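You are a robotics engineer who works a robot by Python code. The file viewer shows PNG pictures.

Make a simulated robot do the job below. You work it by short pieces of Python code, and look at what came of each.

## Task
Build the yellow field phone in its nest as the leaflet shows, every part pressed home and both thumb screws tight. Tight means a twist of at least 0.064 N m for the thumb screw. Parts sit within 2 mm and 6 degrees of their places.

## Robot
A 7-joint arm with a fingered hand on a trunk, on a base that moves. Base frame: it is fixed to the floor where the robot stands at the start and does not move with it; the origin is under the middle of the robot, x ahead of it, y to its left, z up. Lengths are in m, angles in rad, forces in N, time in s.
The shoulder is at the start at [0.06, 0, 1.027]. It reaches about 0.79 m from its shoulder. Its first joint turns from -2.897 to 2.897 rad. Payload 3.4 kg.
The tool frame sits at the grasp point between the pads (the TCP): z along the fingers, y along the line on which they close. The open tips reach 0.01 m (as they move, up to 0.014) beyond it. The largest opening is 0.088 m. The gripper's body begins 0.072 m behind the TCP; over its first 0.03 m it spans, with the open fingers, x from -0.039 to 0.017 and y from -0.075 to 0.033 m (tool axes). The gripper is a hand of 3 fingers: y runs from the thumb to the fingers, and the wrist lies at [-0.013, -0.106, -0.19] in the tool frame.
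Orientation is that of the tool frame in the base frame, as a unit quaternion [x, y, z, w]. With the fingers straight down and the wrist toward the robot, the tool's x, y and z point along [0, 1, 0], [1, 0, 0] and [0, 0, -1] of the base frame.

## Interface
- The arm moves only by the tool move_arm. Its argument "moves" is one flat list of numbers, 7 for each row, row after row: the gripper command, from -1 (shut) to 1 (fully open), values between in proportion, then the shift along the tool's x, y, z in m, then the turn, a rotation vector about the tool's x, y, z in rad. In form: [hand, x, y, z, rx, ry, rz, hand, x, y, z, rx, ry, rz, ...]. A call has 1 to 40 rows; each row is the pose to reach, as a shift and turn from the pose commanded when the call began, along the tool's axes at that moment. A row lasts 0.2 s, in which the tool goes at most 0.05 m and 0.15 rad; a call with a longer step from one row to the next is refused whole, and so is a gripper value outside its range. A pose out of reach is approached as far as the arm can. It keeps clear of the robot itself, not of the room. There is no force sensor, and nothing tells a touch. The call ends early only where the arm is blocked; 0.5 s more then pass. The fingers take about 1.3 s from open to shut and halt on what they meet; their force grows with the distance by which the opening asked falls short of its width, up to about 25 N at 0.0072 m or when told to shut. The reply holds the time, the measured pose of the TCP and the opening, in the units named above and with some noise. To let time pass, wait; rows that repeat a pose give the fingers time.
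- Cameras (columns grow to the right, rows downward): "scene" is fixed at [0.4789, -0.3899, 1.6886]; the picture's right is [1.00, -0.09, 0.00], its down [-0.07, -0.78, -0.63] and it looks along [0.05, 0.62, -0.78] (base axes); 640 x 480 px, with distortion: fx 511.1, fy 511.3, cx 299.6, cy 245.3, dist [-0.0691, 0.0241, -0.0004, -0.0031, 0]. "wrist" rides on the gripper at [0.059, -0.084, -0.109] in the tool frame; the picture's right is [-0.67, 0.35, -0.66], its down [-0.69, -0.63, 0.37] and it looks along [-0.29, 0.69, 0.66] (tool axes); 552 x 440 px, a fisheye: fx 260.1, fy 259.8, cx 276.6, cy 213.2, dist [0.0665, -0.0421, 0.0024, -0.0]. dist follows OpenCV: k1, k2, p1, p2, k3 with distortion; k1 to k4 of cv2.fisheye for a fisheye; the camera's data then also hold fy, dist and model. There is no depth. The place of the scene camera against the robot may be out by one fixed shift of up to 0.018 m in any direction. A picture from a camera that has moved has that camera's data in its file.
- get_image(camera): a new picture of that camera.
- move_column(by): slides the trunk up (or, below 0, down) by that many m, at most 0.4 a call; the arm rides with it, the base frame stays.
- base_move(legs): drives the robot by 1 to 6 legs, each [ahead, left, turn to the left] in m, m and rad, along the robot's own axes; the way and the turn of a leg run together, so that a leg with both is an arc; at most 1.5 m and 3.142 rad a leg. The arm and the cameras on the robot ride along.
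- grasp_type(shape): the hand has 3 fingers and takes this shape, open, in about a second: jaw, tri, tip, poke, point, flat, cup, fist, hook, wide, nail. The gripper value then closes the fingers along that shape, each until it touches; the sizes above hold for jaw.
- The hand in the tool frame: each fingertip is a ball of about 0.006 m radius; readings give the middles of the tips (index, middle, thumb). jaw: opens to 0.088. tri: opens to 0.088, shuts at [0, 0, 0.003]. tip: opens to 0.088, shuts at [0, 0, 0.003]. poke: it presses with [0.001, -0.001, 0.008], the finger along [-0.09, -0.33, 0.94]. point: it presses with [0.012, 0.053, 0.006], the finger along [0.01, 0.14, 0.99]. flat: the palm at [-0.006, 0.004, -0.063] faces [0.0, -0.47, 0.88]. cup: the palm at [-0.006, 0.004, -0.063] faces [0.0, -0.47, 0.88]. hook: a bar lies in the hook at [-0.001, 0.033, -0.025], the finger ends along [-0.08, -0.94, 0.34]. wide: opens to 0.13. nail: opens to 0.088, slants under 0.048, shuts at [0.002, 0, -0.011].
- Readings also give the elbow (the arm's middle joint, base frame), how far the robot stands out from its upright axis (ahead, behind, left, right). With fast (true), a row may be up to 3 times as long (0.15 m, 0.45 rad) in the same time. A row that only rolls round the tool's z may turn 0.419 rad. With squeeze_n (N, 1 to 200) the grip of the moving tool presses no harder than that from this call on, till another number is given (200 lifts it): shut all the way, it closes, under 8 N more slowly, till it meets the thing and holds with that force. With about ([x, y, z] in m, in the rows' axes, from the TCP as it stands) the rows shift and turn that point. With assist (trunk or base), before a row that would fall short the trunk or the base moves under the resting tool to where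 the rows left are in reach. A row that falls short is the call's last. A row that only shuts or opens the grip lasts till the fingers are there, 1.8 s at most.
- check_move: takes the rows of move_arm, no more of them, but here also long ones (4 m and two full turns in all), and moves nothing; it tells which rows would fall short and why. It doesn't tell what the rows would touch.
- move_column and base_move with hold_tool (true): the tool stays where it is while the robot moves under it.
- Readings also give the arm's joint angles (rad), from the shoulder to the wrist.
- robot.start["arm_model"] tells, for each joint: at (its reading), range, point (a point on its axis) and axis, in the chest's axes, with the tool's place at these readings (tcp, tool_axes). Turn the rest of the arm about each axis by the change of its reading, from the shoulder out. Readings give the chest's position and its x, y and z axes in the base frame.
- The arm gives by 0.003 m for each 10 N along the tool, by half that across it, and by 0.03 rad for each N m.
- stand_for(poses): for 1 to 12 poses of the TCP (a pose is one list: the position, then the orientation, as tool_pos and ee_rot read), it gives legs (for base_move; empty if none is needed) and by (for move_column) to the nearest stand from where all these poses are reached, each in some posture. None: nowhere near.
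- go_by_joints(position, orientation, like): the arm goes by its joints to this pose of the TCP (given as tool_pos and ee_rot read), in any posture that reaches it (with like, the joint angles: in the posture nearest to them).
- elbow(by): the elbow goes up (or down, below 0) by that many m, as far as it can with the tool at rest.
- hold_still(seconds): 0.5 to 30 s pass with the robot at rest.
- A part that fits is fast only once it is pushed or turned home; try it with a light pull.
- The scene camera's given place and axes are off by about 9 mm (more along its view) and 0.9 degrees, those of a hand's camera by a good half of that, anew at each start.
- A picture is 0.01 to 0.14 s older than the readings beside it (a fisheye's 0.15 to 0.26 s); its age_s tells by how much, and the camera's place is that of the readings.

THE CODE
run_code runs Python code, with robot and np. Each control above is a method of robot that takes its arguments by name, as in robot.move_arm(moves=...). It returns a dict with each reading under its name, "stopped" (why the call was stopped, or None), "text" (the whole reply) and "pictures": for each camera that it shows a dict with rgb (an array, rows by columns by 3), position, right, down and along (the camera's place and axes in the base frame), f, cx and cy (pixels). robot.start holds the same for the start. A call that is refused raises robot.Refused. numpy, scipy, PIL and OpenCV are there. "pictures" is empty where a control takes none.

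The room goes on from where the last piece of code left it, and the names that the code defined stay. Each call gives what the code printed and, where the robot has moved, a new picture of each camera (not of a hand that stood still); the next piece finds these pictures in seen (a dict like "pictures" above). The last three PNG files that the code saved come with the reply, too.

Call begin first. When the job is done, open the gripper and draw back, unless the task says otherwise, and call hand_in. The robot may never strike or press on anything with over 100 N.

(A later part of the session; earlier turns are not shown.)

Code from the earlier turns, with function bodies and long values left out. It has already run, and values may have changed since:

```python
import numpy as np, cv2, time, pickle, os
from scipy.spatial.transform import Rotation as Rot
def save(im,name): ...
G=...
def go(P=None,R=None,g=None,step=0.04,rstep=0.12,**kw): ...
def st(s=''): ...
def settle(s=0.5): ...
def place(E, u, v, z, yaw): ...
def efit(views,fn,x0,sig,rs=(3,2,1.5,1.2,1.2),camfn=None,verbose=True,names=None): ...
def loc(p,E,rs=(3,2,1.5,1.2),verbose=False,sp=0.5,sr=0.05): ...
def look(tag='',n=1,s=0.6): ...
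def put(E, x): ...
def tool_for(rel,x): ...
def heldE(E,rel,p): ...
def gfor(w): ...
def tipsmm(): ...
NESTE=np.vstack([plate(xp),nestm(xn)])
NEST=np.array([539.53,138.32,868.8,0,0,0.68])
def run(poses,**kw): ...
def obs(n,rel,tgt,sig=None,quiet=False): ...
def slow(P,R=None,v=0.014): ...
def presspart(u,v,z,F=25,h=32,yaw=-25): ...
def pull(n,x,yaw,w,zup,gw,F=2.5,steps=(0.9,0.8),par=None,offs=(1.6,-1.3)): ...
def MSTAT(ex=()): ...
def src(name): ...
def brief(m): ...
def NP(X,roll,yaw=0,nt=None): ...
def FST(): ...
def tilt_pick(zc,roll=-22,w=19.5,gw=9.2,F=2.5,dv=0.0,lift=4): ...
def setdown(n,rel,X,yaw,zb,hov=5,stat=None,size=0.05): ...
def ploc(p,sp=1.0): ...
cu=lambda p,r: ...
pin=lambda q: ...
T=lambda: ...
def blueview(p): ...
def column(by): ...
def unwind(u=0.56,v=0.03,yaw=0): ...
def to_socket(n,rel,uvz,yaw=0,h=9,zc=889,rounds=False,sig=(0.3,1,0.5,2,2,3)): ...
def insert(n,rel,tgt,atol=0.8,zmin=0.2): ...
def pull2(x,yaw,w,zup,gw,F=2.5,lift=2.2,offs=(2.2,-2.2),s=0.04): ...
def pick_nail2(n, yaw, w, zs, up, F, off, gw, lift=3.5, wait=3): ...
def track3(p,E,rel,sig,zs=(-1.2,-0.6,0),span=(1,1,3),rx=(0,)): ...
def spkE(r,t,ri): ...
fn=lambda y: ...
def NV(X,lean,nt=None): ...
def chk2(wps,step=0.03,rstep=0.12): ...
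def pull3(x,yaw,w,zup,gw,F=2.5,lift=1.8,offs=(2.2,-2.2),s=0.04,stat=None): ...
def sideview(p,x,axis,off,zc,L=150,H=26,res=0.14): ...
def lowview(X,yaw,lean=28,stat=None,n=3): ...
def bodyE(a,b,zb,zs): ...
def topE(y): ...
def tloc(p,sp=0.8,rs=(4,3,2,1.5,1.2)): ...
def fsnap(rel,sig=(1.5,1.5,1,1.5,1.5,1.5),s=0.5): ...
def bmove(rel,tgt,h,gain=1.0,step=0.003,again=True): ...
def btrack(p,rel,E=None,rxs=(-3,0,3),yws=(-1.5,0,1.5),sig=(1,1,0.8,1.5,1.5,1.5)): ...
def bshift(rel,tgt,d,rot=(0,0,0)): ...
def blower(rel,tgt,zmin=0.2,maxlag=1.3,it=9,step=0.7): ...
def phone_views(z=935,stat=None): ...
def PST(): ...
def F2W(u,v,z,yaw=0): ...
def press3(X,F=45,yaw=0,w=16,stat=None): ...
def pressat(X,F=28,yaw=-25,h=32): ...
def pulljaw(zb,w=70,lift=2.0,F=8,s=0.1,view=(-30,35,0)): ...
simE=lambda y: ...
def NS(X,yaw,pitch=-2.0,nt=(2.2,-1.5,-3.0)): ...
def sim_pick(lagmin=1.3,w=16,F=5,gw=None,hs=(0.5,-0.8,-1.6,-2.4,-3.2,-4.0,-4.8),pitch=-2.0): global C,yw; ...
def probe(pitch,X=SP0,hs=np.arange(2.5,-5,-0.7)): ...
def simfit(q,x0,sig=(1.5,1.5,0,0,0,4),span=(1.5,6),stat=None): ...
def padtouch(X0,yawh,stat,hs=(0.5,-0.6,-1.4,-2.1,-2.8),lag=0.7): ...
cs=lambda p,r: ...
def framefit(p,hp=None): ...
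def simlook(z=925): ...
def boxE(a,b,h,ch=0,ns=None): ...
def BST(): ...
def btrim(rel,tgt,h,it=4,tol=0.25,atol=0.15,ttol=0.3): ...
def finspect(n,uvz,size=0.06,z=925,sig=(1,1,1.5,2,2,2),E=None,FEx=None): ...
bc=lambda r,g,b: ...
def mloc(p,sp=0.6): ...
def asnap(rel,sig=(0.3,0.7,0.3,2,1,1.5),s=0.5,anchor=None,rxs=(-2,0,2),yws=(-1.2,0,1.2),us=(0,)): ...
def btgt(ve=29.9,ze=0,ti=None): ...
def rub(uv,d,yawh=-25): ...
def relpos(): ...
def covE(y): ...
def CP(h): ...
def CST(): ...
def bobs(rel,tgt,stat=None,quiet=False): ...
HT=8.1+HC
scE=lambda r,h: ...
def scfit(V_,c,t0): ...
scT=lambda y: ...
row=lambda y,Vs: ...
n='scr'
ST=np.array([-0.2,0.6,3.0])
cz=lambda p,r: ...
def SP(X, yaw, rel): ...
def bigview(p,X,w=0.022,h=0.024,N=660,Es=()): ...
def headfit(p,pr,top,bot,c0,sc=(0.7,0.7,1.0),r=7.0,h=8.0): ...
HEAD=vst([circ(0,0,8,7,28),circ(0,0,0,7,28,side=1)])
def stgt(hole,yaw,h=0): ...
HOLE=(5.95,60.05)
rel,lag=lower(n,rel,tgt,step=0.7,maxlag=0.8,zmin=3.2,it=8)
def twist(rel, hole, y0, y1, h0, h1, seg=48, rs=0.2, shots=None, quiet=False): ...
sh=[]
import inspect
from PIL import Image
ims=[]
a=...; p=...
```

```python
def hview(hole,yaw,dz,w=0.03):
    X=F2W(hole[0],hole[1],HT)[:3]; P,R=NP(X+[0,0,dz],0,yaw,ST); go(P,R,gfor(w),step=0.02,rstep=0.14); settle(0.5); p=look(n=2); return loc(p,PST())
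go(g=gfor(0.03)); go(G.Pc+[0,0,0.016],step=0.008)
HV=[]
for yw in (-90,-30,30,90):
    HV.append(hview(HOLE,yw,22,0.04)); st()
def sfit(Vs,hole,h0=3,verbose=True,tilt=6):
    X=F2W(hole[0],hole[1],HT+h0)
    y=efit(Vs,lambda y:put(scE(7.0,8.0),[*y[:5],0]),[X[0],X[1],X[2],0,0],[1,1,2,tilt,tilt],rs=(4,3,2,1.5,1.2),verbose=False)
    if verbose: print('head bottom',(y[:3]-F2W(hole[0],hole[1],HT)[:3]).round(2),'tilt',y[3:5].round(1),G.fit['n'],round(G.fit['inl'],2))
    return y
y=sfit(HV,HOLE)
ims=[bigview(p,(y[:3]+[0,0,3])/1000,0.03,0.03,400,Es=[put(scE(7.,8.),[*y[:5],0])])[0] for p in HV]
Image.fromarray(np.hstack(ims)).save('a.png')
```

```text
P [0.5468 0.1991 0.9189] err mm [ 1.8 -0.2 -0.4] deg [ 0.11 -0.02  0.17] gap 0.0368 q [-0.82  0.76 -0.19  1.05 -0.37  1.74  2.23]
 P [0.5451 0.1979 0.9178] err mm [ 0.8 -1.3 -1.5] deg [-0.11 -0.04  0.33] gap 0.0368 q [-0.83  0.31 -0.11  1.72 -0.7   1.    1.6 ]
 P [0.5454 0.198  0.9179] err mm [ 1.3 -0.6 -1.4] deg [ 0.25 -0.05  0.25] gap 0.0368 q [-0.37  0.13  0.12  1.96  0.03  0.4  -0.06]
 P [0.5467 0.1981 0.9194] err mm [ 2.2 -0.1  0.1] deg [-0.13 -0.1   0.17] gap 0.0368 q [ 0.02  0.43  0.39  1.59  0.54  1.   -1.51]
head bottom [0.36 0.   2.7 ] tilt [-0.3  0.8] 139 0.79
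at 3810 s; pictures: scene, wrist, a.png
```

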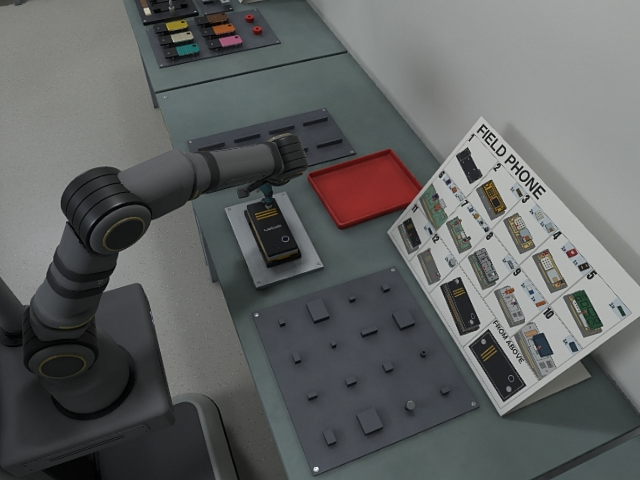

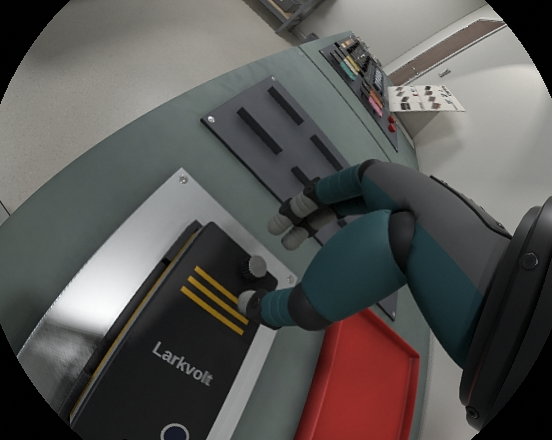

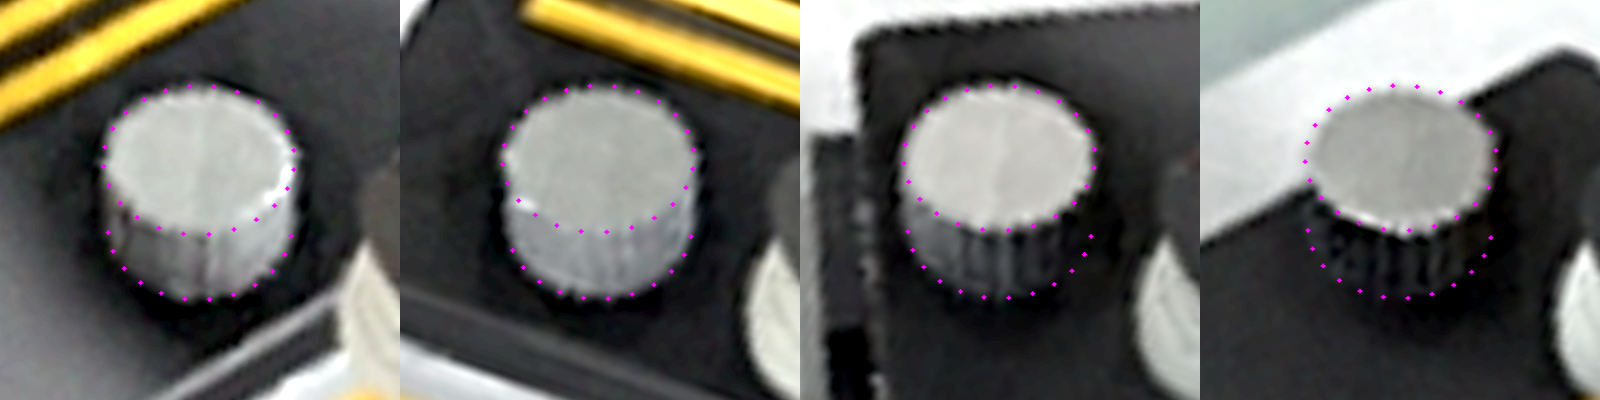

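```python
AXT=np.array([-0.2,1.6,3.0])   # screw axis in the tool frame when gripped
def axp(Xa,yaw,zb,off=np.zeros(3),nt=None):
    P,R=NP([Xa[0],Xa[1],zb],0,yaw,AXT if nt is None else nt); return P-np.array(off)/1000,R
def axerr(q,Xa,zb,nt=None):
    return (q['TP']*1000+q['TR']@(AXT if nt is None else nt))-np.r_[Xa[:2],zb]
YWS=np.linspace(95,-90,7)
def dry(Xa,zb,OFF=None,w=0.036):
    O=[]; off=np.zeros(3)
    for k,yw in enumerate(YWS):
        if OFF is not None: off=OFF[k]
        P,R=axp(Xa,yw,zb,off); go(P,R,gfor(w),step=0.01,rstep=0.14); settle(0.5); q=loc(look(n=2),PST()); e=axerr(q,Xa,zb)
        O.append(off+e); print(round(yw),e.round(2),(off+e).round(2),np.round(q['q'],2))
        if OFF is None: off=off+e
    return np.array(O)
XA=y[:3].copy(); ZC=F2W(HOLE[0],HOLE[1],HT)[2]; print(XA,ZC)
OFFA=dry(XA,ZC+13)
```

```text
[545.0878 198.7129 896.9915] 894.2931569773759
95 [ 0.87 -0.73 -0.44] [ 0.87 -0.73 -0.44] [ 0.03  0.48  0.4   1.55  0.52  1.04 -1.58]
64 [ 0.05  0.42 -0.26] [ 0.91 -0.3  -0.69] [-0.03  0.27  0.35  1.83  0.6   0.66 -1.19]
33 [ 0.14 -0.04  0.71] [ 1.05 -0.34  0.01] [-0.33  0.15  0.14  1.97  0.14  0.38 -0.22]
2 [-0.19  0.03  0.12] [ 0.86 -0.31  0.13] [-0.73  0.17 -0.11  1.94 -0.63  0.56  1.05]
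-28 [ 0.15  0.04 -0.51] [ 1.01 -0.27 -0.38] [-0.87  0.32 -0.15  1.74 -0.7   0.96  1.59]
-59 [-0.11 -0.28 -0.15] [ 0.9  -0.55 -0.52] [-0.9   0.53 -0.2   1.44 -0.55  1.35  1.93]
-90 [-0.36  0.19  0.28] [ 0.55 -0.35 -0.24] [-0.86  0.77 -0.24  1.06 -0.34  1.72  2.23]
at 3826 s; pictures: scene, wrist
```

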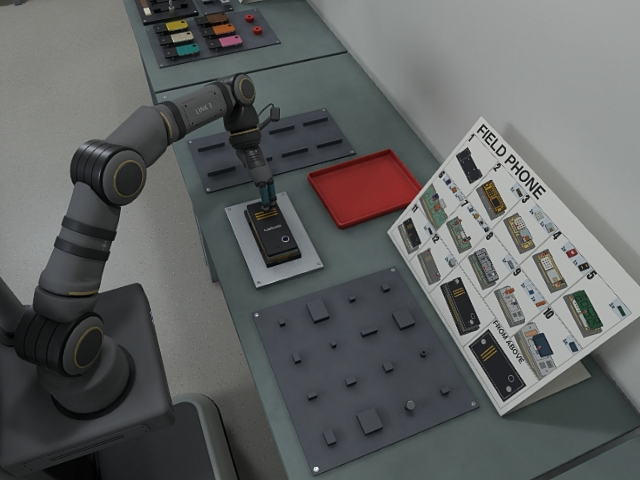

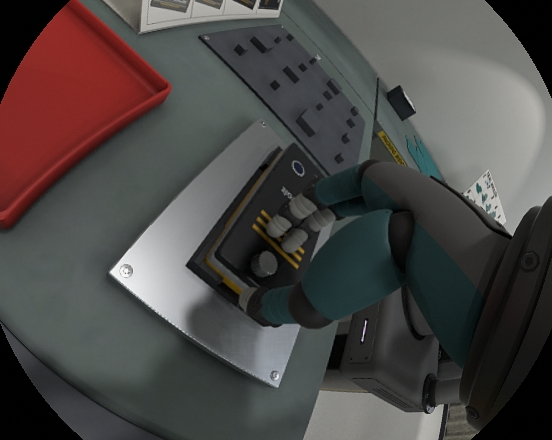

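```python
def offat(OFF,yw): return np.array([np.interp(-yw,-YWS,OFF[:,i]) for i in range(3)])
def hshot(p,Xa,Es=(),N=320,w=0.036): return bigview(p,(np.r_[Xa[:2],ZC+6])/1000,w,w,N,Es=Es)[0]
def turn(Xa,zb,OFF,y0,y1,rs=0.13,g=None):
    M=int(np.ceil(np.radians(abs(y1-y0))/rs)); poses=[]
    for a in np.arange(1,M+1)/M:
        yw=y0+a*(y1-y0); P,R=axp(Xa,yw,zb,offat(OFF,yw)); poses.append((P,R,G.grip if g is None else g))
    run(poses); G.yw=y1
def regrip(Xa,zb,OFF,yw=95,F=5,wg=0.004,shots=None,up=4):
    if abs(G.yw-yw)>1:
        go(*axp(Xa,G.yw,zb+up,offat(OFF,G.yw)),step=0.01); turn(Xa,zb+up,OFF,G.yw,yw,0.14)
    go(*axp(Xa,yw,zb,offat(OFF,yw)),gfor(0.024),step=0.004); settle(0.5); q=loc(look(n=1),PST()); e0=axerr(q,Xa,zb)
    go(g=gfor(wg),squeeze_n=F); settle(0.8); q=loc(look(n=2),PST()); print('grip',yw,'open err',e0.round(2),'shut err',axerr(q,Xa,zb).round(2),'gap %.4f'%q['gap'])
    if shots is not None: shots.append(hshot(q,Xa))
    return q
def stroke(Xa,zb,OFF,ys,shots=None):
    for yw in ys:
        turn(Xa,zb,OFF,G.yw,yw); settle(0.5); q=loc(look(n=2),PST()); er=np.degrees(Rot.from_matrix(q['R']@G.Rc.T).as_rotvec())
        print(' yaw',round(yw),'err',axerr(q,Xa,zb).round(2),'rot',er.round(2),'gap %.4f'%q['gap'])
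        if shots is not None: shots.append(hshot(q,Xa))
    return q
def release(Xa,hole,h0,shots=None):
    go(g=gfor(0.034)); settle(0.5); q=loc(look(n=2),PST()); y=sfit([q],hole,h0,tilt=0.5)
    if shots is not None: shots.append(hshot(q,Xa,[put(scE(7.,8.),[*y[:5],0])]))
    return y
def sheet(shots,cols=4,name='a.png'):
    s=list(shots)
    while len(s)%cols: s.append(np.zeros_like(s[0]))
    Image.fromarray(np.vstack([np.hstack(s[i:i+cols]) for i in range(0,len(s),cols)])).save(name)
G.yw=-90; sh_=[]
release(XA,HOLE,2.7,sh_)
regrip(XA,ZC+8.7,OFFA,95,5,shots=sh_)
stroke(XA,ZC+8.7,OFFA,[64,33,2,-44,-90],sh_)
release(XA,HOLE,2.4,sh_)
sheet(sh_)
```

```text
head bottom [-0.11 -0.7   1.71] tilt [ 0.2 -0.1] 36 0.89
grip 95 open err [-0.32  0.28  0.9 ] shut err [-0.28  1.2   0.5 ] gap 0.0092
 yaw 64 err [-0.14  1.23 -0.06] rot [ 0.21 -0.08  0.2 ] gap 0.0098
 yaw 33 err [-0.12  0.85 -0.56] rot [ 0.14 -0.39  0.08] gap 0.0094
 yaw 2 err [ 0.4   0.15 -0.13] rot [ 0.05 -0.25 -0.04] gap 0.0090
 yaw -44 err [ 0.34 -0.45  0.27] rot [-0.03  0.11  0.31] gap 0.0073
 yaw -90 err [-0.09 -0.27  0.07] rot [-0.23  0.03  0.17] gap 0.0068
head bottom [-0.75 -0.65  1.52] tilt [ 0.2 -0.3] 36 0.86
at 3856 s; pictures: scene, wrist, a.png
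```

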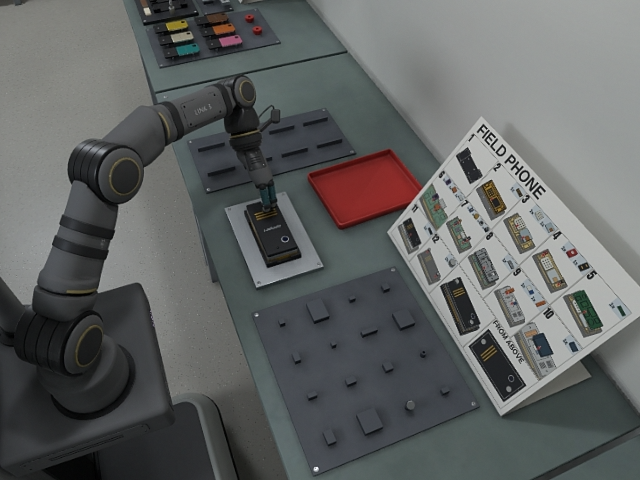

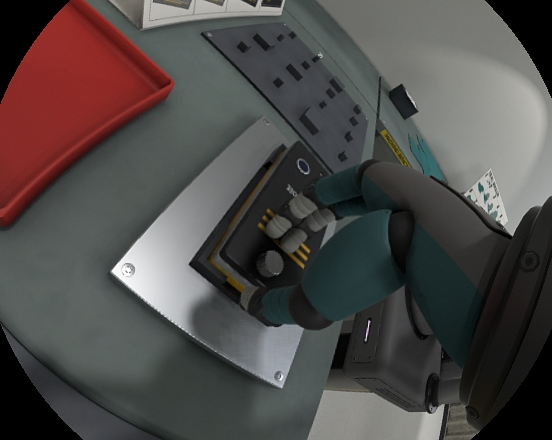

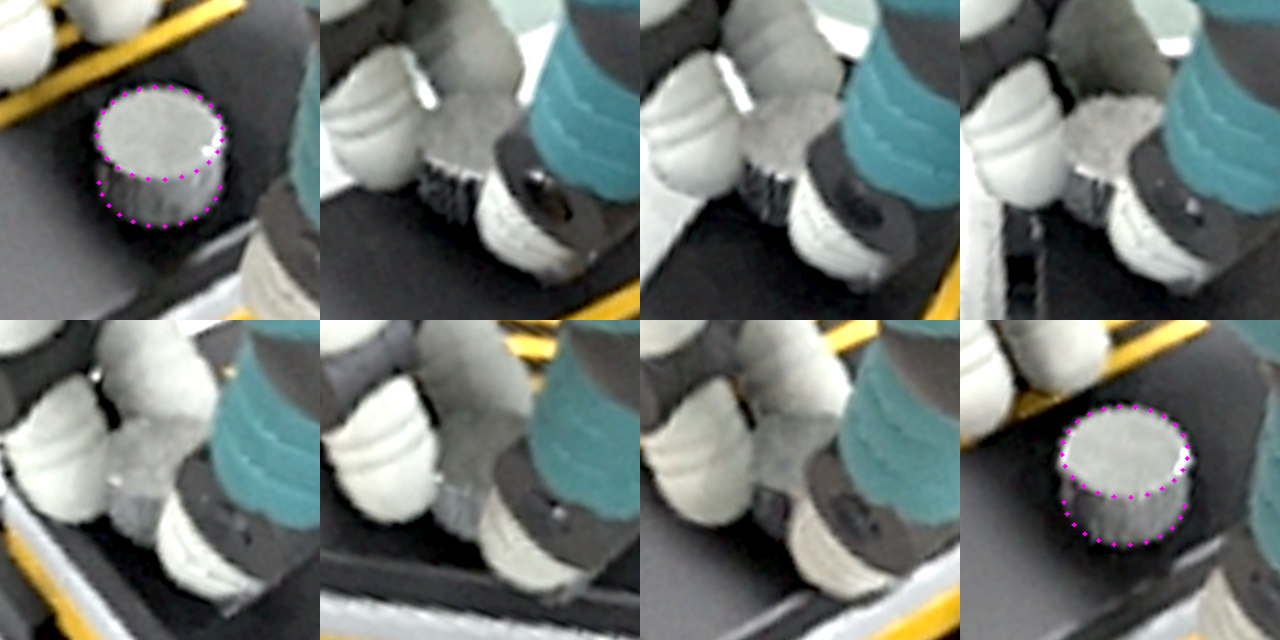

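```python
def backmeas(Xa,hole,OFF,h0,ys=(-90,-30,30,95),zb=16,shots=None):
    Vs=[]; go(g=gfor(0.036)); go(*axp(Xa,G.yw,ZC+zb,offat(OFF,G.yw)),step=0.006)
    for yw in ys:
        if abs(yw-G.yw)>1: turn(Xa,ZC+zb,OFF,G.yw,yw,0.14)
        settle(0.5); Vs.append(loc(look(n=2),NESTE))
    x=efit([occ for occ in Vs],lambda x:put(G.FE,x),G.XF,[0.6,0.6,0,0,0,0.5],verbose=False); print('frame',(x-NEST).round(2),'moved',(x-G.XF).round(2),G.fit['n'],round(G.fit['inl'],2)); G.XF=x
    Vs=[loc(v,PST()) for v in Vs]
    y=sfit(Vs,hole,h0)
    if shots is not None: shots+= [hshot(v,y,[put(scE(7.,8.),[*y[:5],0])]) for v in Vs]
    G.Vs=Vs
    return y
sh_=[]; y=backmeas(XA,HOLE,OFFA,2,shots=sh_); sheet(sh_); print(y)
```

```text
frame [-0.62  0.34  9.16  0.    0.    0.02] moved [-0.61  0.07  0.    0.    0.   -0.01] 232 0.79
head bottom [ 0.38 -0.02  2.35] tilt [-0.6 -0.8] 141 0.69
[544.4964 198.7594 896.6388  -0.5741  -0.7978]
at 3869 s; pictures: scene, wrist, a.png
```

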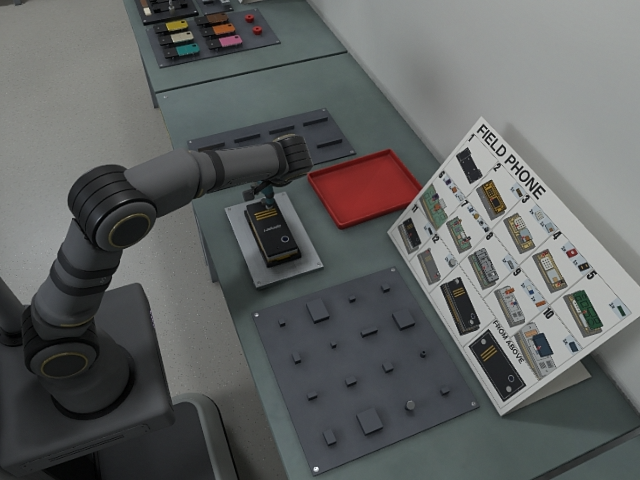

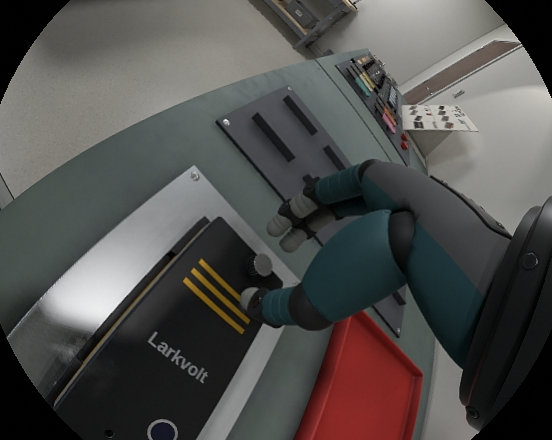

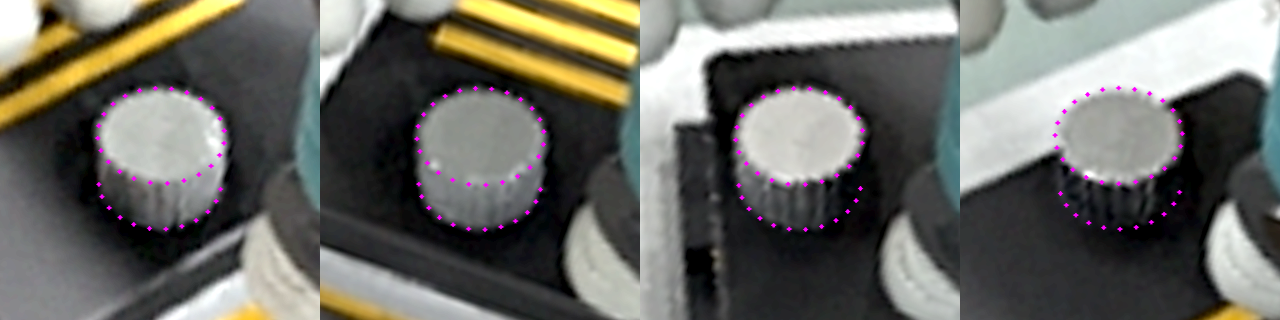

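```python
XA=y[:3].copy(); sh_=[]
for i in range(2):
    regrip(XA,ZC+8.3,OFFA,95,5,shots=sh_)
    stroke(XA,ZC+8.3,OFFA,[33,-28,-90],sh_)
    y=backmeas(XA,HOLE,OFFA,y[2]-ZC-0.3); XA=y[:3].copy()
sheet(sh_)
```

```text
grip 95 open err [-0.7   1.33  0.68] shut err [-0.26  1.09  0.49] gap 0.0093
 yaw 33 err [0.23 0.85 0.01] rot [ 0.41 -0.02  0.34] gap 0.0082
 yaw -28 err [ 0.03 -0.11 -0.14] rot [ 0.05 -0.11  0.12] gap 0.0085
 yaw -90 err [ 0.03 -0.52  0.52] rot [-0.1   0.13  0.04] gap 0.0079
frame [-0.54  0.03  9.16  0.    0.    0.1 ] moved [ 0.08 -0.32  0.    0.    0.    0.08] 240 0.8
head bottom [ 0.25 -0.03  2.13] tilt [-0.3  0.3] 137 0.71
grip 95 open err [-0.02  0.93  1.14] shut err [-0.13  1.33  0.91] gap 0.0100
 yaw 33 err [0.8  0.56 0.36] rot [0.23 0.12 0.08] gap 0.0089
 yaw -28 err [ 0.19 -0.47  0.23] rot [0.21 0.09 0.12] gap 0.0083
 yaw -90 err [ 0.17 -0.4   0.87] rot [0.14 0.21 0.17] gap 0.0099
frame [-0.61  0.44  9.16  0.    0.   -0.02] moved [-0.07  0.41  0.    0.    0.   -0.13] 242 0.72
head bottom [ 0.18 -0.17  1.65] tilt [-1.3  0.5] 137 0.78
at 3929 s; pictures: scene, wrist, a.png
```

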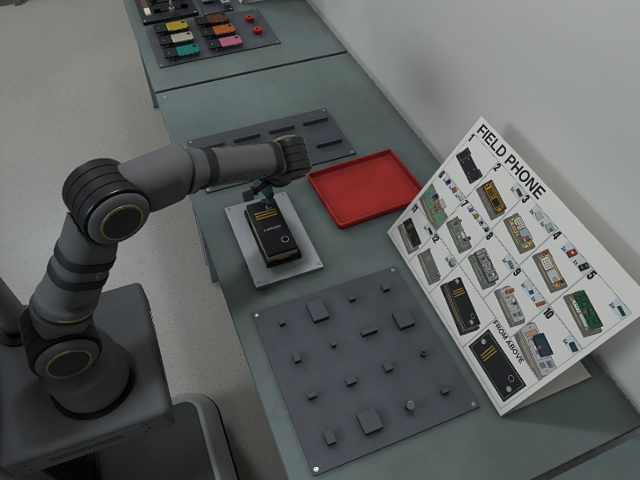

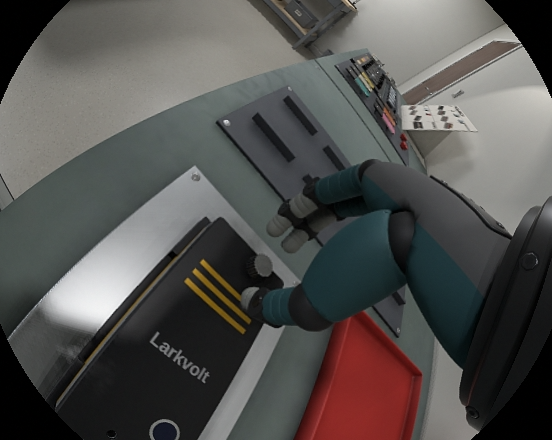

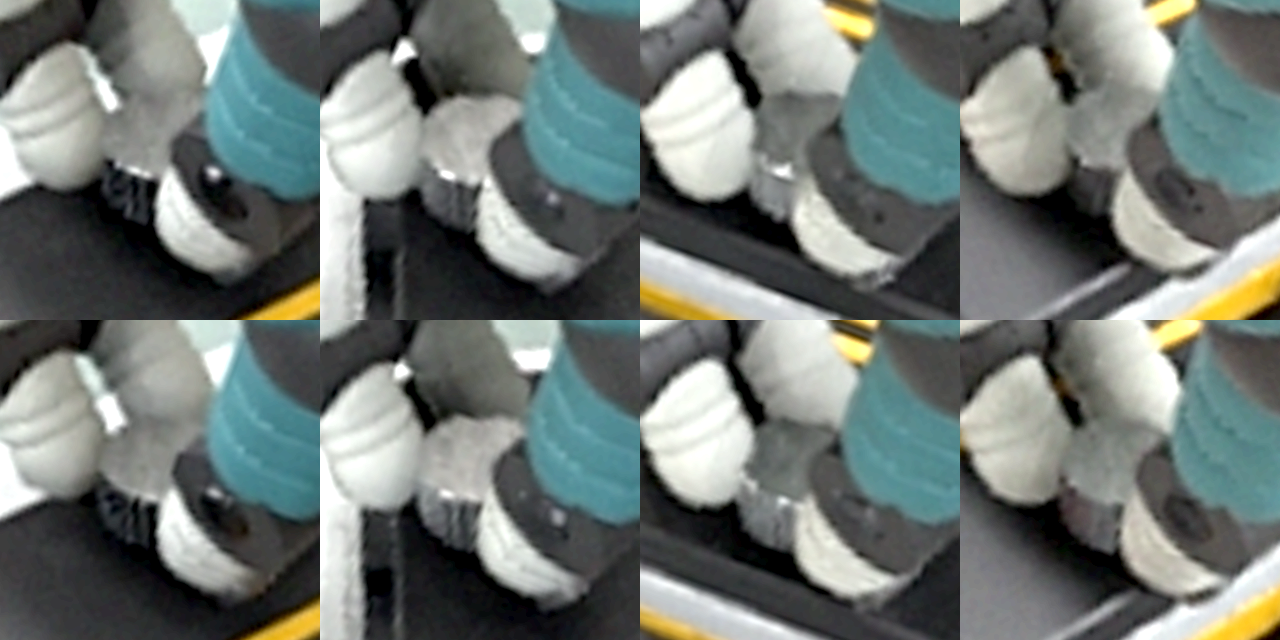

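```python
sh_=[]
for i in range(2):
    regrip(XA,ZC+7.6,OFFA,95,5,shots=sh_)
    stroke(XA,ZC+7.6,OFFA,[33,-28,-90],sh_)
    y=backmeas(XA,HOLE,OFFA,y[2]-ZC-0.3); XA=y[:3].copy()
sheet(sh_)
```

```text
grip 95 open err [0.56 0.04 0.7 ] shut err [0.66 0.51 0.74] gap 0.0071
 yaw 33 err [ 0.47 -0.05  0.82] rot [0.   0.   0.19] gap 0.0072
 yaw -28 err [-0.29 -0.84 -0.04] rot [0.02 0.26 0.21] gap 0.0083
 yaw -90 err [ 0.06 -0.26  0.68] rot [-0.13 -0.1   0.28] gap 0.0090
frame [ 0.11  0.24  9.16  0.    0.   -0.1 ] moved [ 0.72 -0.2   0.    0.    0.   -0.08] 234 0.75
head bottom [ 0.24 -0.12  1.31] tilt [-0.8  0.1] 133 0.79
grip 95 open err [0.06 1.02 0.89] shut err [-0.08  1.68  0.77] gap 0.0083
 yaw 33 err [0.15 1.41 0.02] rot [0.   0.   0.23] gap 0.0086
 yaw -28 err [0.31 0.02 0.16] rot [0.   0.   0.28] gap 0.0071
 yaw -90 err [-0.23 -0.1   0.67] rot [-0.11  0.02  0.17] gap 0.0064
frame [-0.6   0.34  9.16  0.    0.   -0.01] moved [-0.71  0.11  0.    0.    0.    0.09] 246 0.8
head bottom [ 0.15 -0.06  1.09] tilt [-0.8  0.4] 138 0.8
at 3989 s; pictures: scene, wrist, a.png
```

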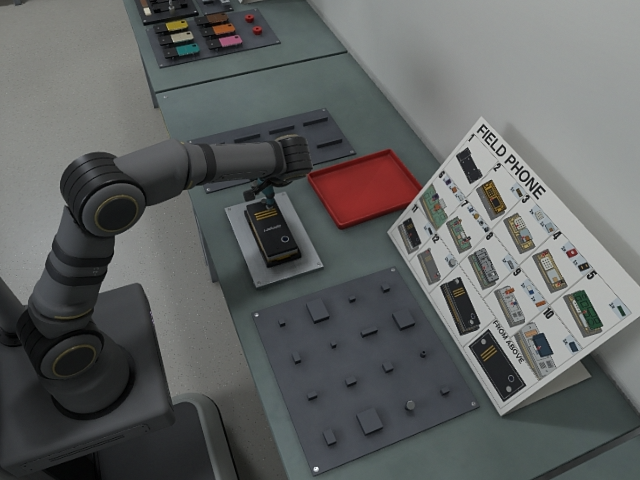

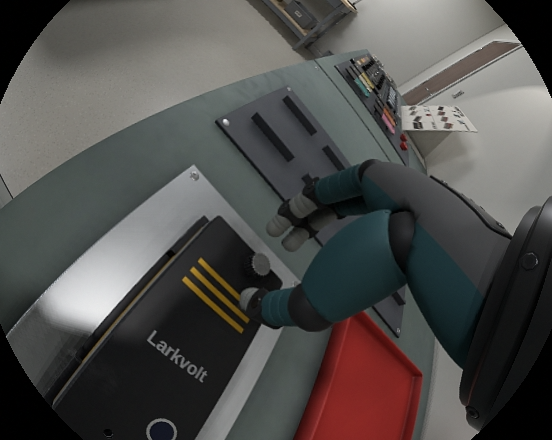

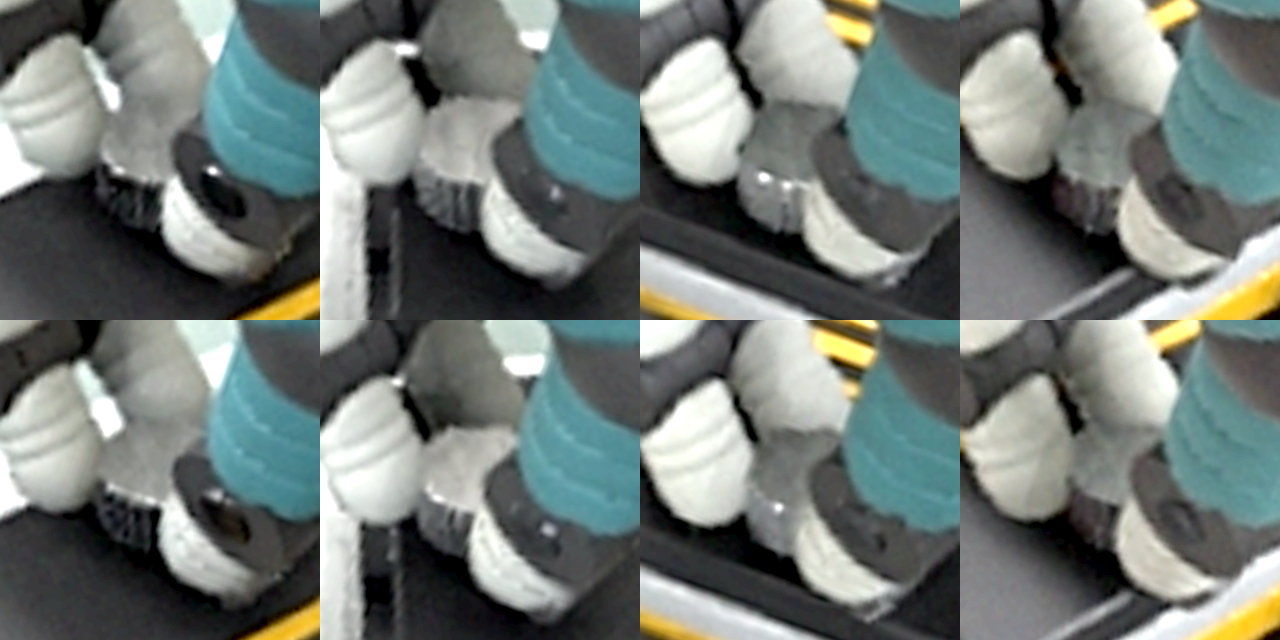

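```python
go(*axp(XA,95,ZC+9,offat(OFFA,95)),gfor(0.02),step=0.004)
for zb in (8.5,7.8,7.1,6.4,5.7,5.0):
    go(*axp(XA,95,ZC+zb,offat(OFFA,95)),step=0.002); settle(0.5); q=loc(look(n=2),PST()); e=axerr(q,XA,ZC+zb)
    print(zb,e.round(2),'true zb %.2f'%(zb+e[2]),'meas lag %.2f'%((q['P']-G.Pc)[2]*1000),np.round(np.array(q['tips']).ravel()*1000,1) if q['tips'] is not None else None)
    if e[2]>2.0: break
go(*axp(XA,95,ZC+9,offat(OFFA,95)),step=0.002)
```

```text
8.5 [-0.16  0.83  0.57] true zb 9.07 meas lag -0.23 [  6.4  15.9   3.4  -8.1  16.    2.9  -0.1 -17.1   2.2]
7.8 [-0.16  0.84  1.25] true zb 9.05 meas lag 0.37 [  6.4  15.9   3.4  -8.1  16.    2.9  -0.1 -17.1   2.2]
7.1 [0.24 0.29 0.73] true zb 7.83 meas lag 0.17 [  6.4  15.9   3.4  -8.1  16.    2.9  -0.1 -17.1   2.2]
6.4 [0.04 0.9  1.83] true zb 8.23 meas lag 0.97 [  6.4  15.9   3.4  -8.1  16.    2.9  -0.1 -17.    3.1]
5.7 [-0.3   0.72  2.06] true zb 7.76 meas lag 1.67 [  6.4  15.9   3.4  -8.1  16.    2.9   0.3 -15.6   1.9]
at 3999 s; pictures: scene, wrist
```

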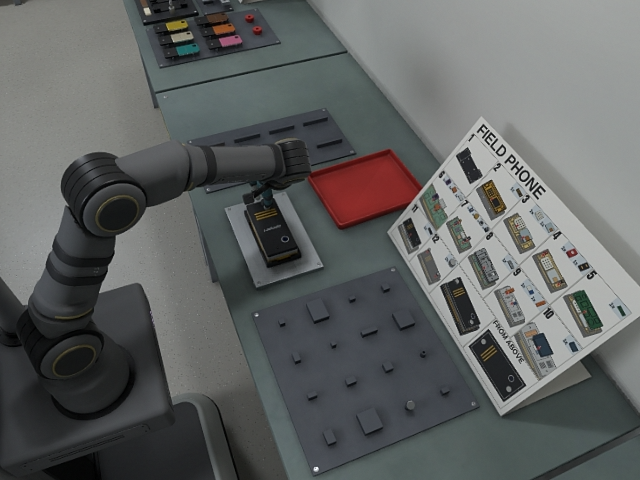

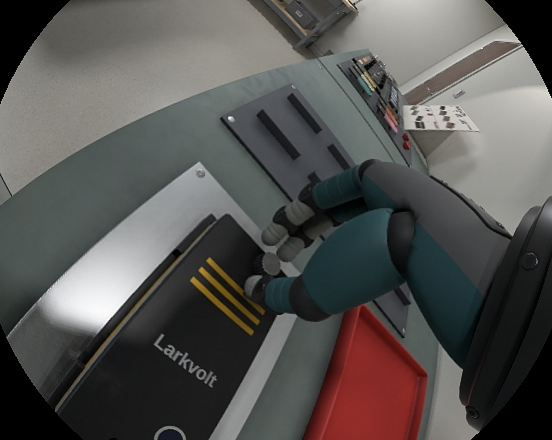

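```python
def tp(q): return np.round(np.array(q['tips']).ravel()*1000,1)
def stroke(Xa,zb,OFF,ys,shots=None):
    for yw in ys:
        turn(Xa,zb,OFF,G.yw,yw); settle(0.5); q=loc(look(n=2),PST()); er=np.degrees(Rot.from_matrix(q['R']@G.Rc.T).as_rotvec())
        print(' yaw',round(yw),'err',axerr(q,Xa,zb).round(1),'rz %.2f'%er[2],'gap %.4f'%q['gap'],tp(q))
        if shots is not None: shots.append(hshot(q,Xa))
    return q
sh_=[]
for i in range(2):
    q=regrip(XA,ZC+7.3,OFFA,95,5,shots=sh_); print(tp(q))
    stroke(XA,ZC+7.3,OFFA,[64,33,2,-44,-90],sh_)
    y=backmeas(XA,HOLE,OFFA,y[2]-ZC-0.3); XA=y[:3].copy()
sheet(sh_,6)
```

```text
grip 95 open err [-0.25  1.54  0.81] shut err [-0.22  1.16  0.81] gap 0.0091
[  6.6   9.7   3.1  -7.1   9.8   3.   -0.1 -11.3   2.8]
 yaw 64 err [-0.1  0.5  0.8] rz 0.32 gap 0.0080 [ 7.   8.9  2.6 -7.5 10.2  3.7 -1.1 -9.8  2.4]
 yaw 33 err [0.2 0.3 0.8] rz -0.03 gap 0.0086 [ 7.   8.9  2.6 -7.5 10.2  3.7 -1.1 -9.8  2.4]
 yaw 2 err [-0.1  0.2  0.5] rz 0.12 gap 0.0094 [ 6.  10.5  2.6 -8.2 10.   3.  -1.1 -9.8  2.4]
 yaw -44 err [-0.1  0.1  0.1] rz 0.15 gap 0.0100 [ 6.  10.5  2.6 -8.2 10.   3.  -1.1 -9.8  2.4]
 yaw -90 err [0.3 0.  0.9] rz 0.40 gap 0.0096 [ 6.  10.5  2.6 -8.2 10.   3.  -1.1 -9.8  2.4]
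frame [-0.6   0.4   9.16  0.    0.   -0.01] moved [0.   0.06 0.   0.   0.   0.  ] 233 0.78
head bottom [ 0.21 -0.06  0.77] tilt [-0.2  0.1] 140 0.79
grip 95 open err [-0.13  1.09  1.29] shut err [-0.1   1.08  1.06] gap 0.0109
[  8.1   8.2   3.2  -6.8   9.2   3.4  -0.5 -10.7   1.9]
 yaw 64 err [-0.2  0.9  1. ] rz 0.20 gap 0.0089 [  7.2   9.6   3.5  -6.8   9.2   3.4  -0.5 -10.7   1.9]
 yaw 33 err [0.4 1.  0.1] rz 0.19 gap 0.0090 [ 7.2  9.9  4.1 -8.   9.8  2.8  0.5 -9.7  1.9]
 yaw 2 err [0.4 0.1 0.5] rz 0.44 gap 0.0091 [  7.2   9.1   3.2  -8.   11.5   2.5   0.8 -10.7   1.9]
 yaw -44 err [ 0.3 -0.1  0.8] rz -0.11 gap 0.0064 [  7.9   7.8   4.   -6.7   9.9   2.9  -0.6 -10.8   1.1]
 yaw -90 err [ 0.5 -0.2  1.2] rz 0.40 gap 0.0059 [  7.9   7.8   4.   -6.7   9.9   2.9   0.7 -10.    1.3]
frame [-0.64  0.41  9.16  0.    0.    0.01] moved [-0.03  0.01  0.    0.    0.    0.03] 244 0.78
head bottom [0.27 0.04 0.43] tilt [0.  0.2] 138 0.8
at 4066 s; pictures: scene, wrist, a.png
```

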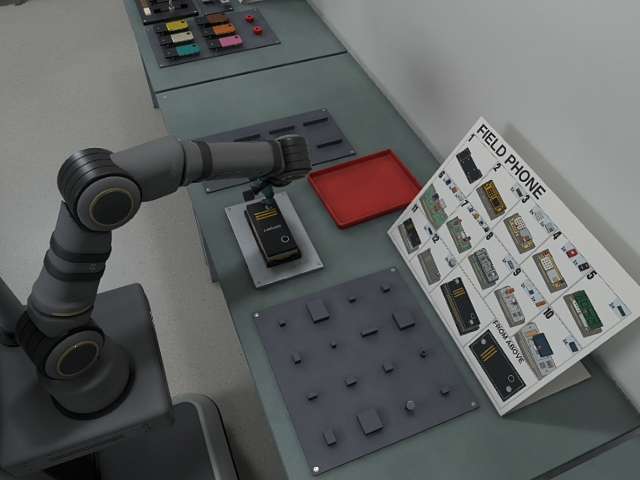

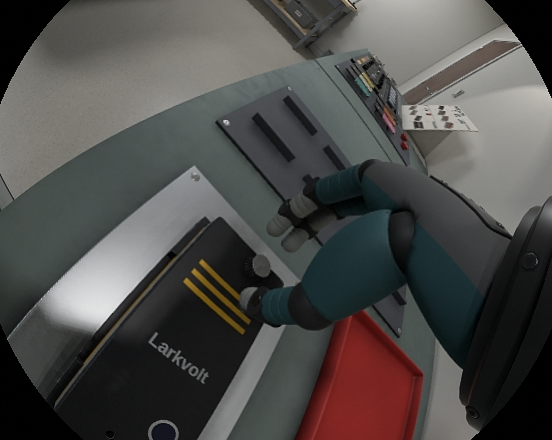

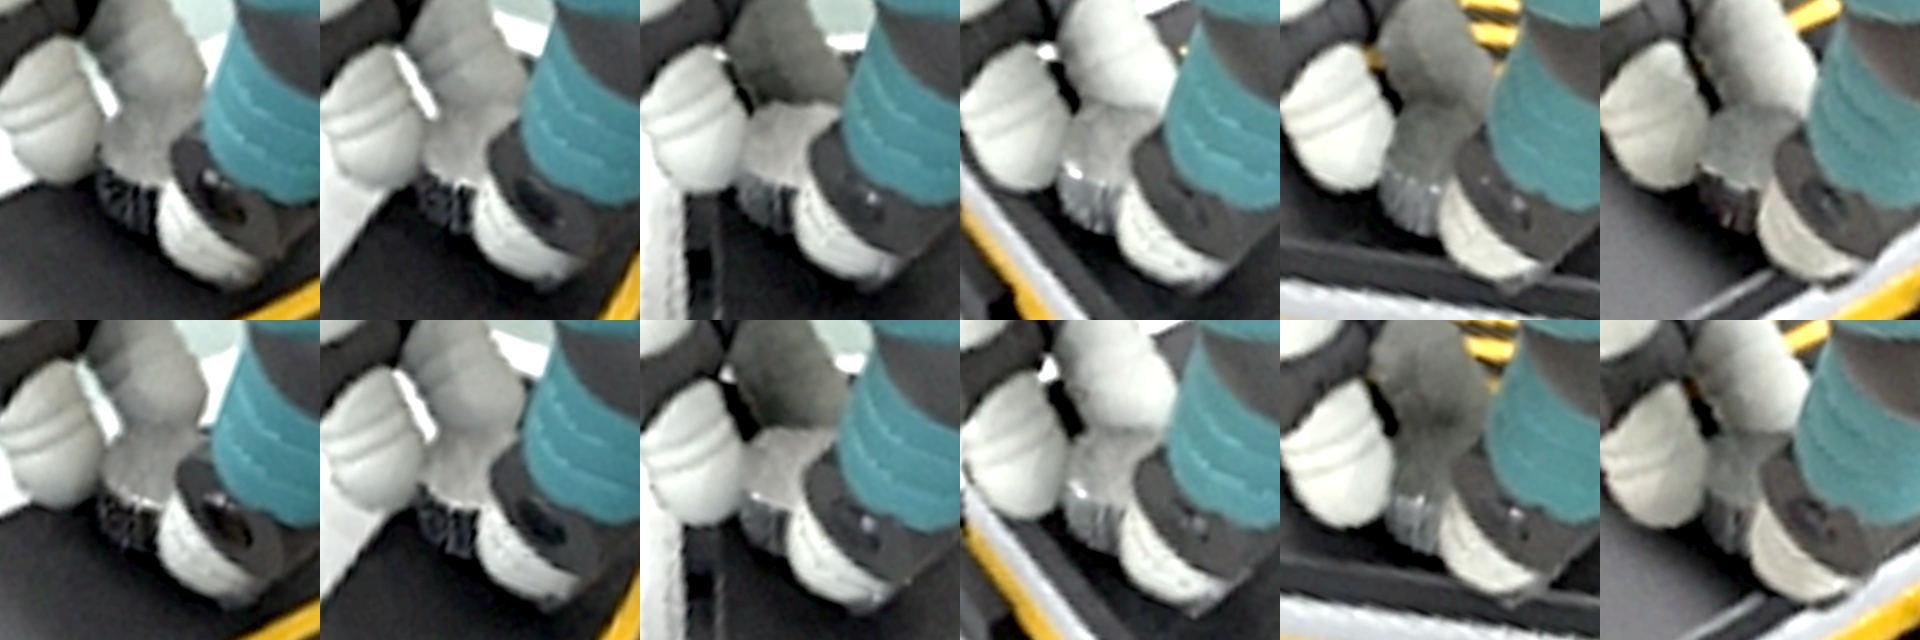

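```python
LOG=[]
def fshot(q,N=320,w=0.04):
    # view fixed in the tool frame
    return bigview(q,q['TP']+q['TR']@[0,0.001,0.005],w,w,N)[0]
def stroke(Xa,zb,OFF,ys,shots=None,n=2):
    for yw in ys:
        turn(Xa,zb,OFF,G.yw,yw); settle(0.5); q=loc(look(n=n),PST()); er=np.degrees(Rot.from_matrix(q['R']@G.Rc.T).as_rotvec())
        et=np.degrees(Rot.from_matrix(q['TR']@G.Rc.T).as_rotvec())
        print(' yaw',round(yw),'err',axerr(q,Xa,zb).round(1),'rz %.2f'%er[2],'gap %.4f'%q['gap'],tp(q)); LOG.append((yw,q))
        if shots is not None: shots.append(fshot(q))
    return q
sh_=[]
q=regrip(XA,ZC+7.2,OFFA,95,5); sh_.append(fshot(q)); print(tp(q))
stroke(XA,ZC+7.2,OFFA,[70,45,20,-5,-30,-60,-90],sh_)
y=backmeas(XA,HOLE,OFFA,y[2]-ZC-0.3); XA=y[:3].copy()
sheet(sh_,4)
```

```text
grip 95 open err [0.2  0.78 0.33] shut err [-0.14  1.26  0.4 ] gap 0.0097
[  7.3   9.3   2.8  -7.    9.2   3.1  -0.3 -10.7   2.5]
 yaw 70 err [-0.2  1.4  0.8] rz 0.29 gap 0.0094 [  7.4   8.7   3.9  -7.1   9.7   2.8   0.  -11.1   1.7]
 yaw 45 err [0.3 0.8 1. ] rz 0.23 gap 0.0075 [  8.6   7.7   2.8  -8.   10.    2.8   1.  -11.1   3.3]
 yaw 20 err [0.5 0.3 0.7] rz 0.04 gap 0.0061 [  8.4   8.6   4.1  -8.2   9.3   3.2   0.5 -10.6   3. ]
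 yaw -5 err [ 0.2 -0.   0.7] rz 0.17 gap 0.0061 [  8.4   8.6   4.1  -8.2   9.3   3.2   0.  -10.1   3. ]
 yaw -30 err [ 0.2 -0.5  0.4] rz -0.08 gap 0.0060 [  8.4   8.6   4.1  -7.9   9.7   3.3   0.  -10.1   3. ]
 yaw -60 err [ 0.4 -0.3  0.5] rz -0.01 gap 0.0064 [  6.8   8.4   4.2  -7.9   9.7   3.3   0.  -10.1   3. ]
 yaw -90 err [ 0.8 -0.1  1. ] rz 0.28 gap 0.0056 [ 6.8  8.4  4.2 -7.9  9.7  3.3 -1.5 -9.9  2.6]
frame [-0.65  0.4   9.16  0.    0.    0.04] moved [-0.02 -0.01  0.    0.    0.    0.03] 241 0.74
head bottom [ 0.27 -0.15  0.09] tilt [-1.2  0.4] 137 0.7
at 4103 s; pictures: scene, wrist, a.png
```

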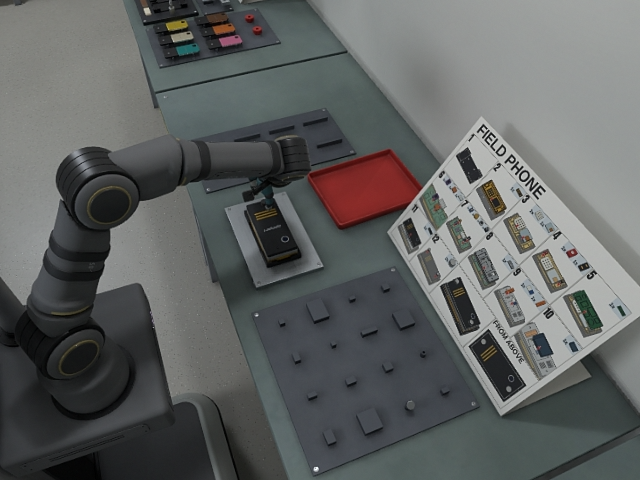

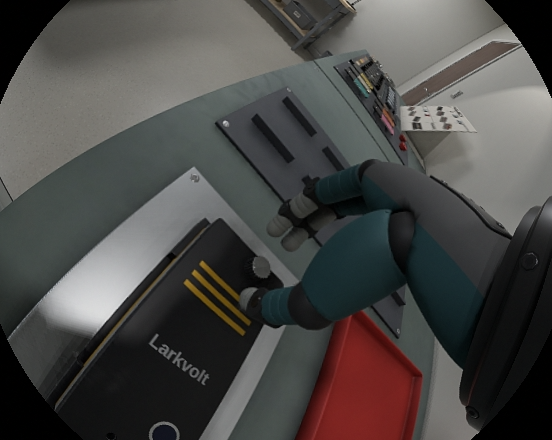

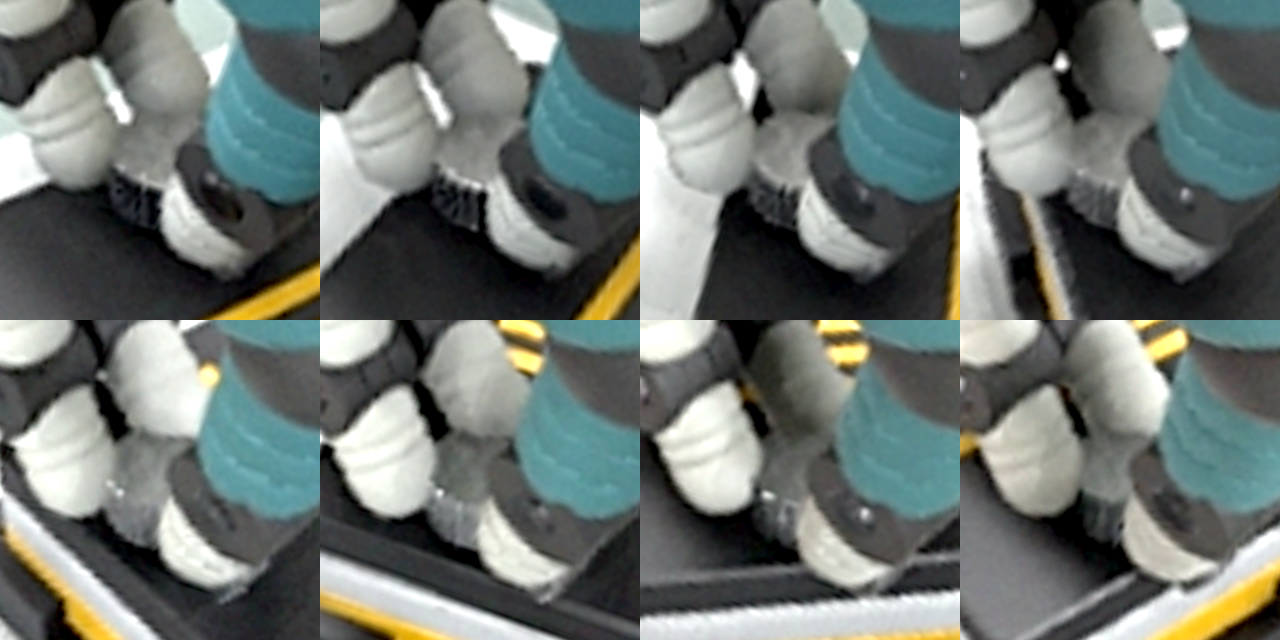

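```python
sh_=[]; LOG=[]
q=regrip(XA,ZC+7.0,OFFA,95,5,wg=0.002); sh_.append(fshot(q)); print(tp(q)); LOG.append((95,q))
stroke(XA,ZC+7.0,OFFA,[70,45,20,-5,-30,-60,-90],sh_)
y=backmeas(XA,HOLE,OFFA,0); XA=y[:3].copy()
sheet(sh_,4)
```

```text
grip 95 open err [-0.05  0.55  1.19] shut err [-0.04  1.7   0.68] gap 0.0082
[  7.9   8.5   3.8  -8.8   9.4   2.4   0.3 -10.4   2.2]
 yaw 70 err [0.5 1.7 0.5] rz 0.40 gap 0.0068 [  7.9   6.7   2.8  -7.1   9.6   3.7   0.3 -10.4   2.2]
 yaw 45 err [0.1 1.9 0.2] rz 0.01 gap 0.0085 [  7.1   5.8   3.4  -7.   10.7   3.5   1.  -10.5   2.3]
 yaw 20 err [0.6 2.1 0.4] rz 0.14 gap 0.0070 [  7.1   6.3   3.5  -6.6  10.7   4.2   0.6 -11.1   2.3]
 yaw -5 err [1.1 1.1 0.7] rz 0.33 gap 0.0081 [  8.8   7.    2.7  -5.7  11.3   2.7   1.9 -10.5   1.7]
 yaw -30 err [ 1.4 -0.5  0.6] rz 0.17 gap 0.0067 [  7.5   7.4   4.2  -5.7  11.3   2.7  -0.7 -11.3   2.5]
 yaw -60 err [ 1.5 -0.5  1.5] rz 0.10 gap 0.0084 [ 7.5  7.4  4.2 -7.  10.1  3.8  2.4 -9.9  2. ]
 yaw -90 err [ 1.1 -0.6  1.1] rz -0.07 gap 0.0066 [  7.5   7.4   4.2  -5.5  10.5   3.    1.  -10.9   2.3]
frame [-0.65  0.32  9.16  0.    0.   -0.02] moved [ 0.   -0.08  0.    0.    0.   -0.06] 235 0.81
head bottom [0.33 0.01 0.1 ] tilt [-0.6 -0.3] 135 0.74
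at 4140 s; pictures: scene, wrist, a.png
```

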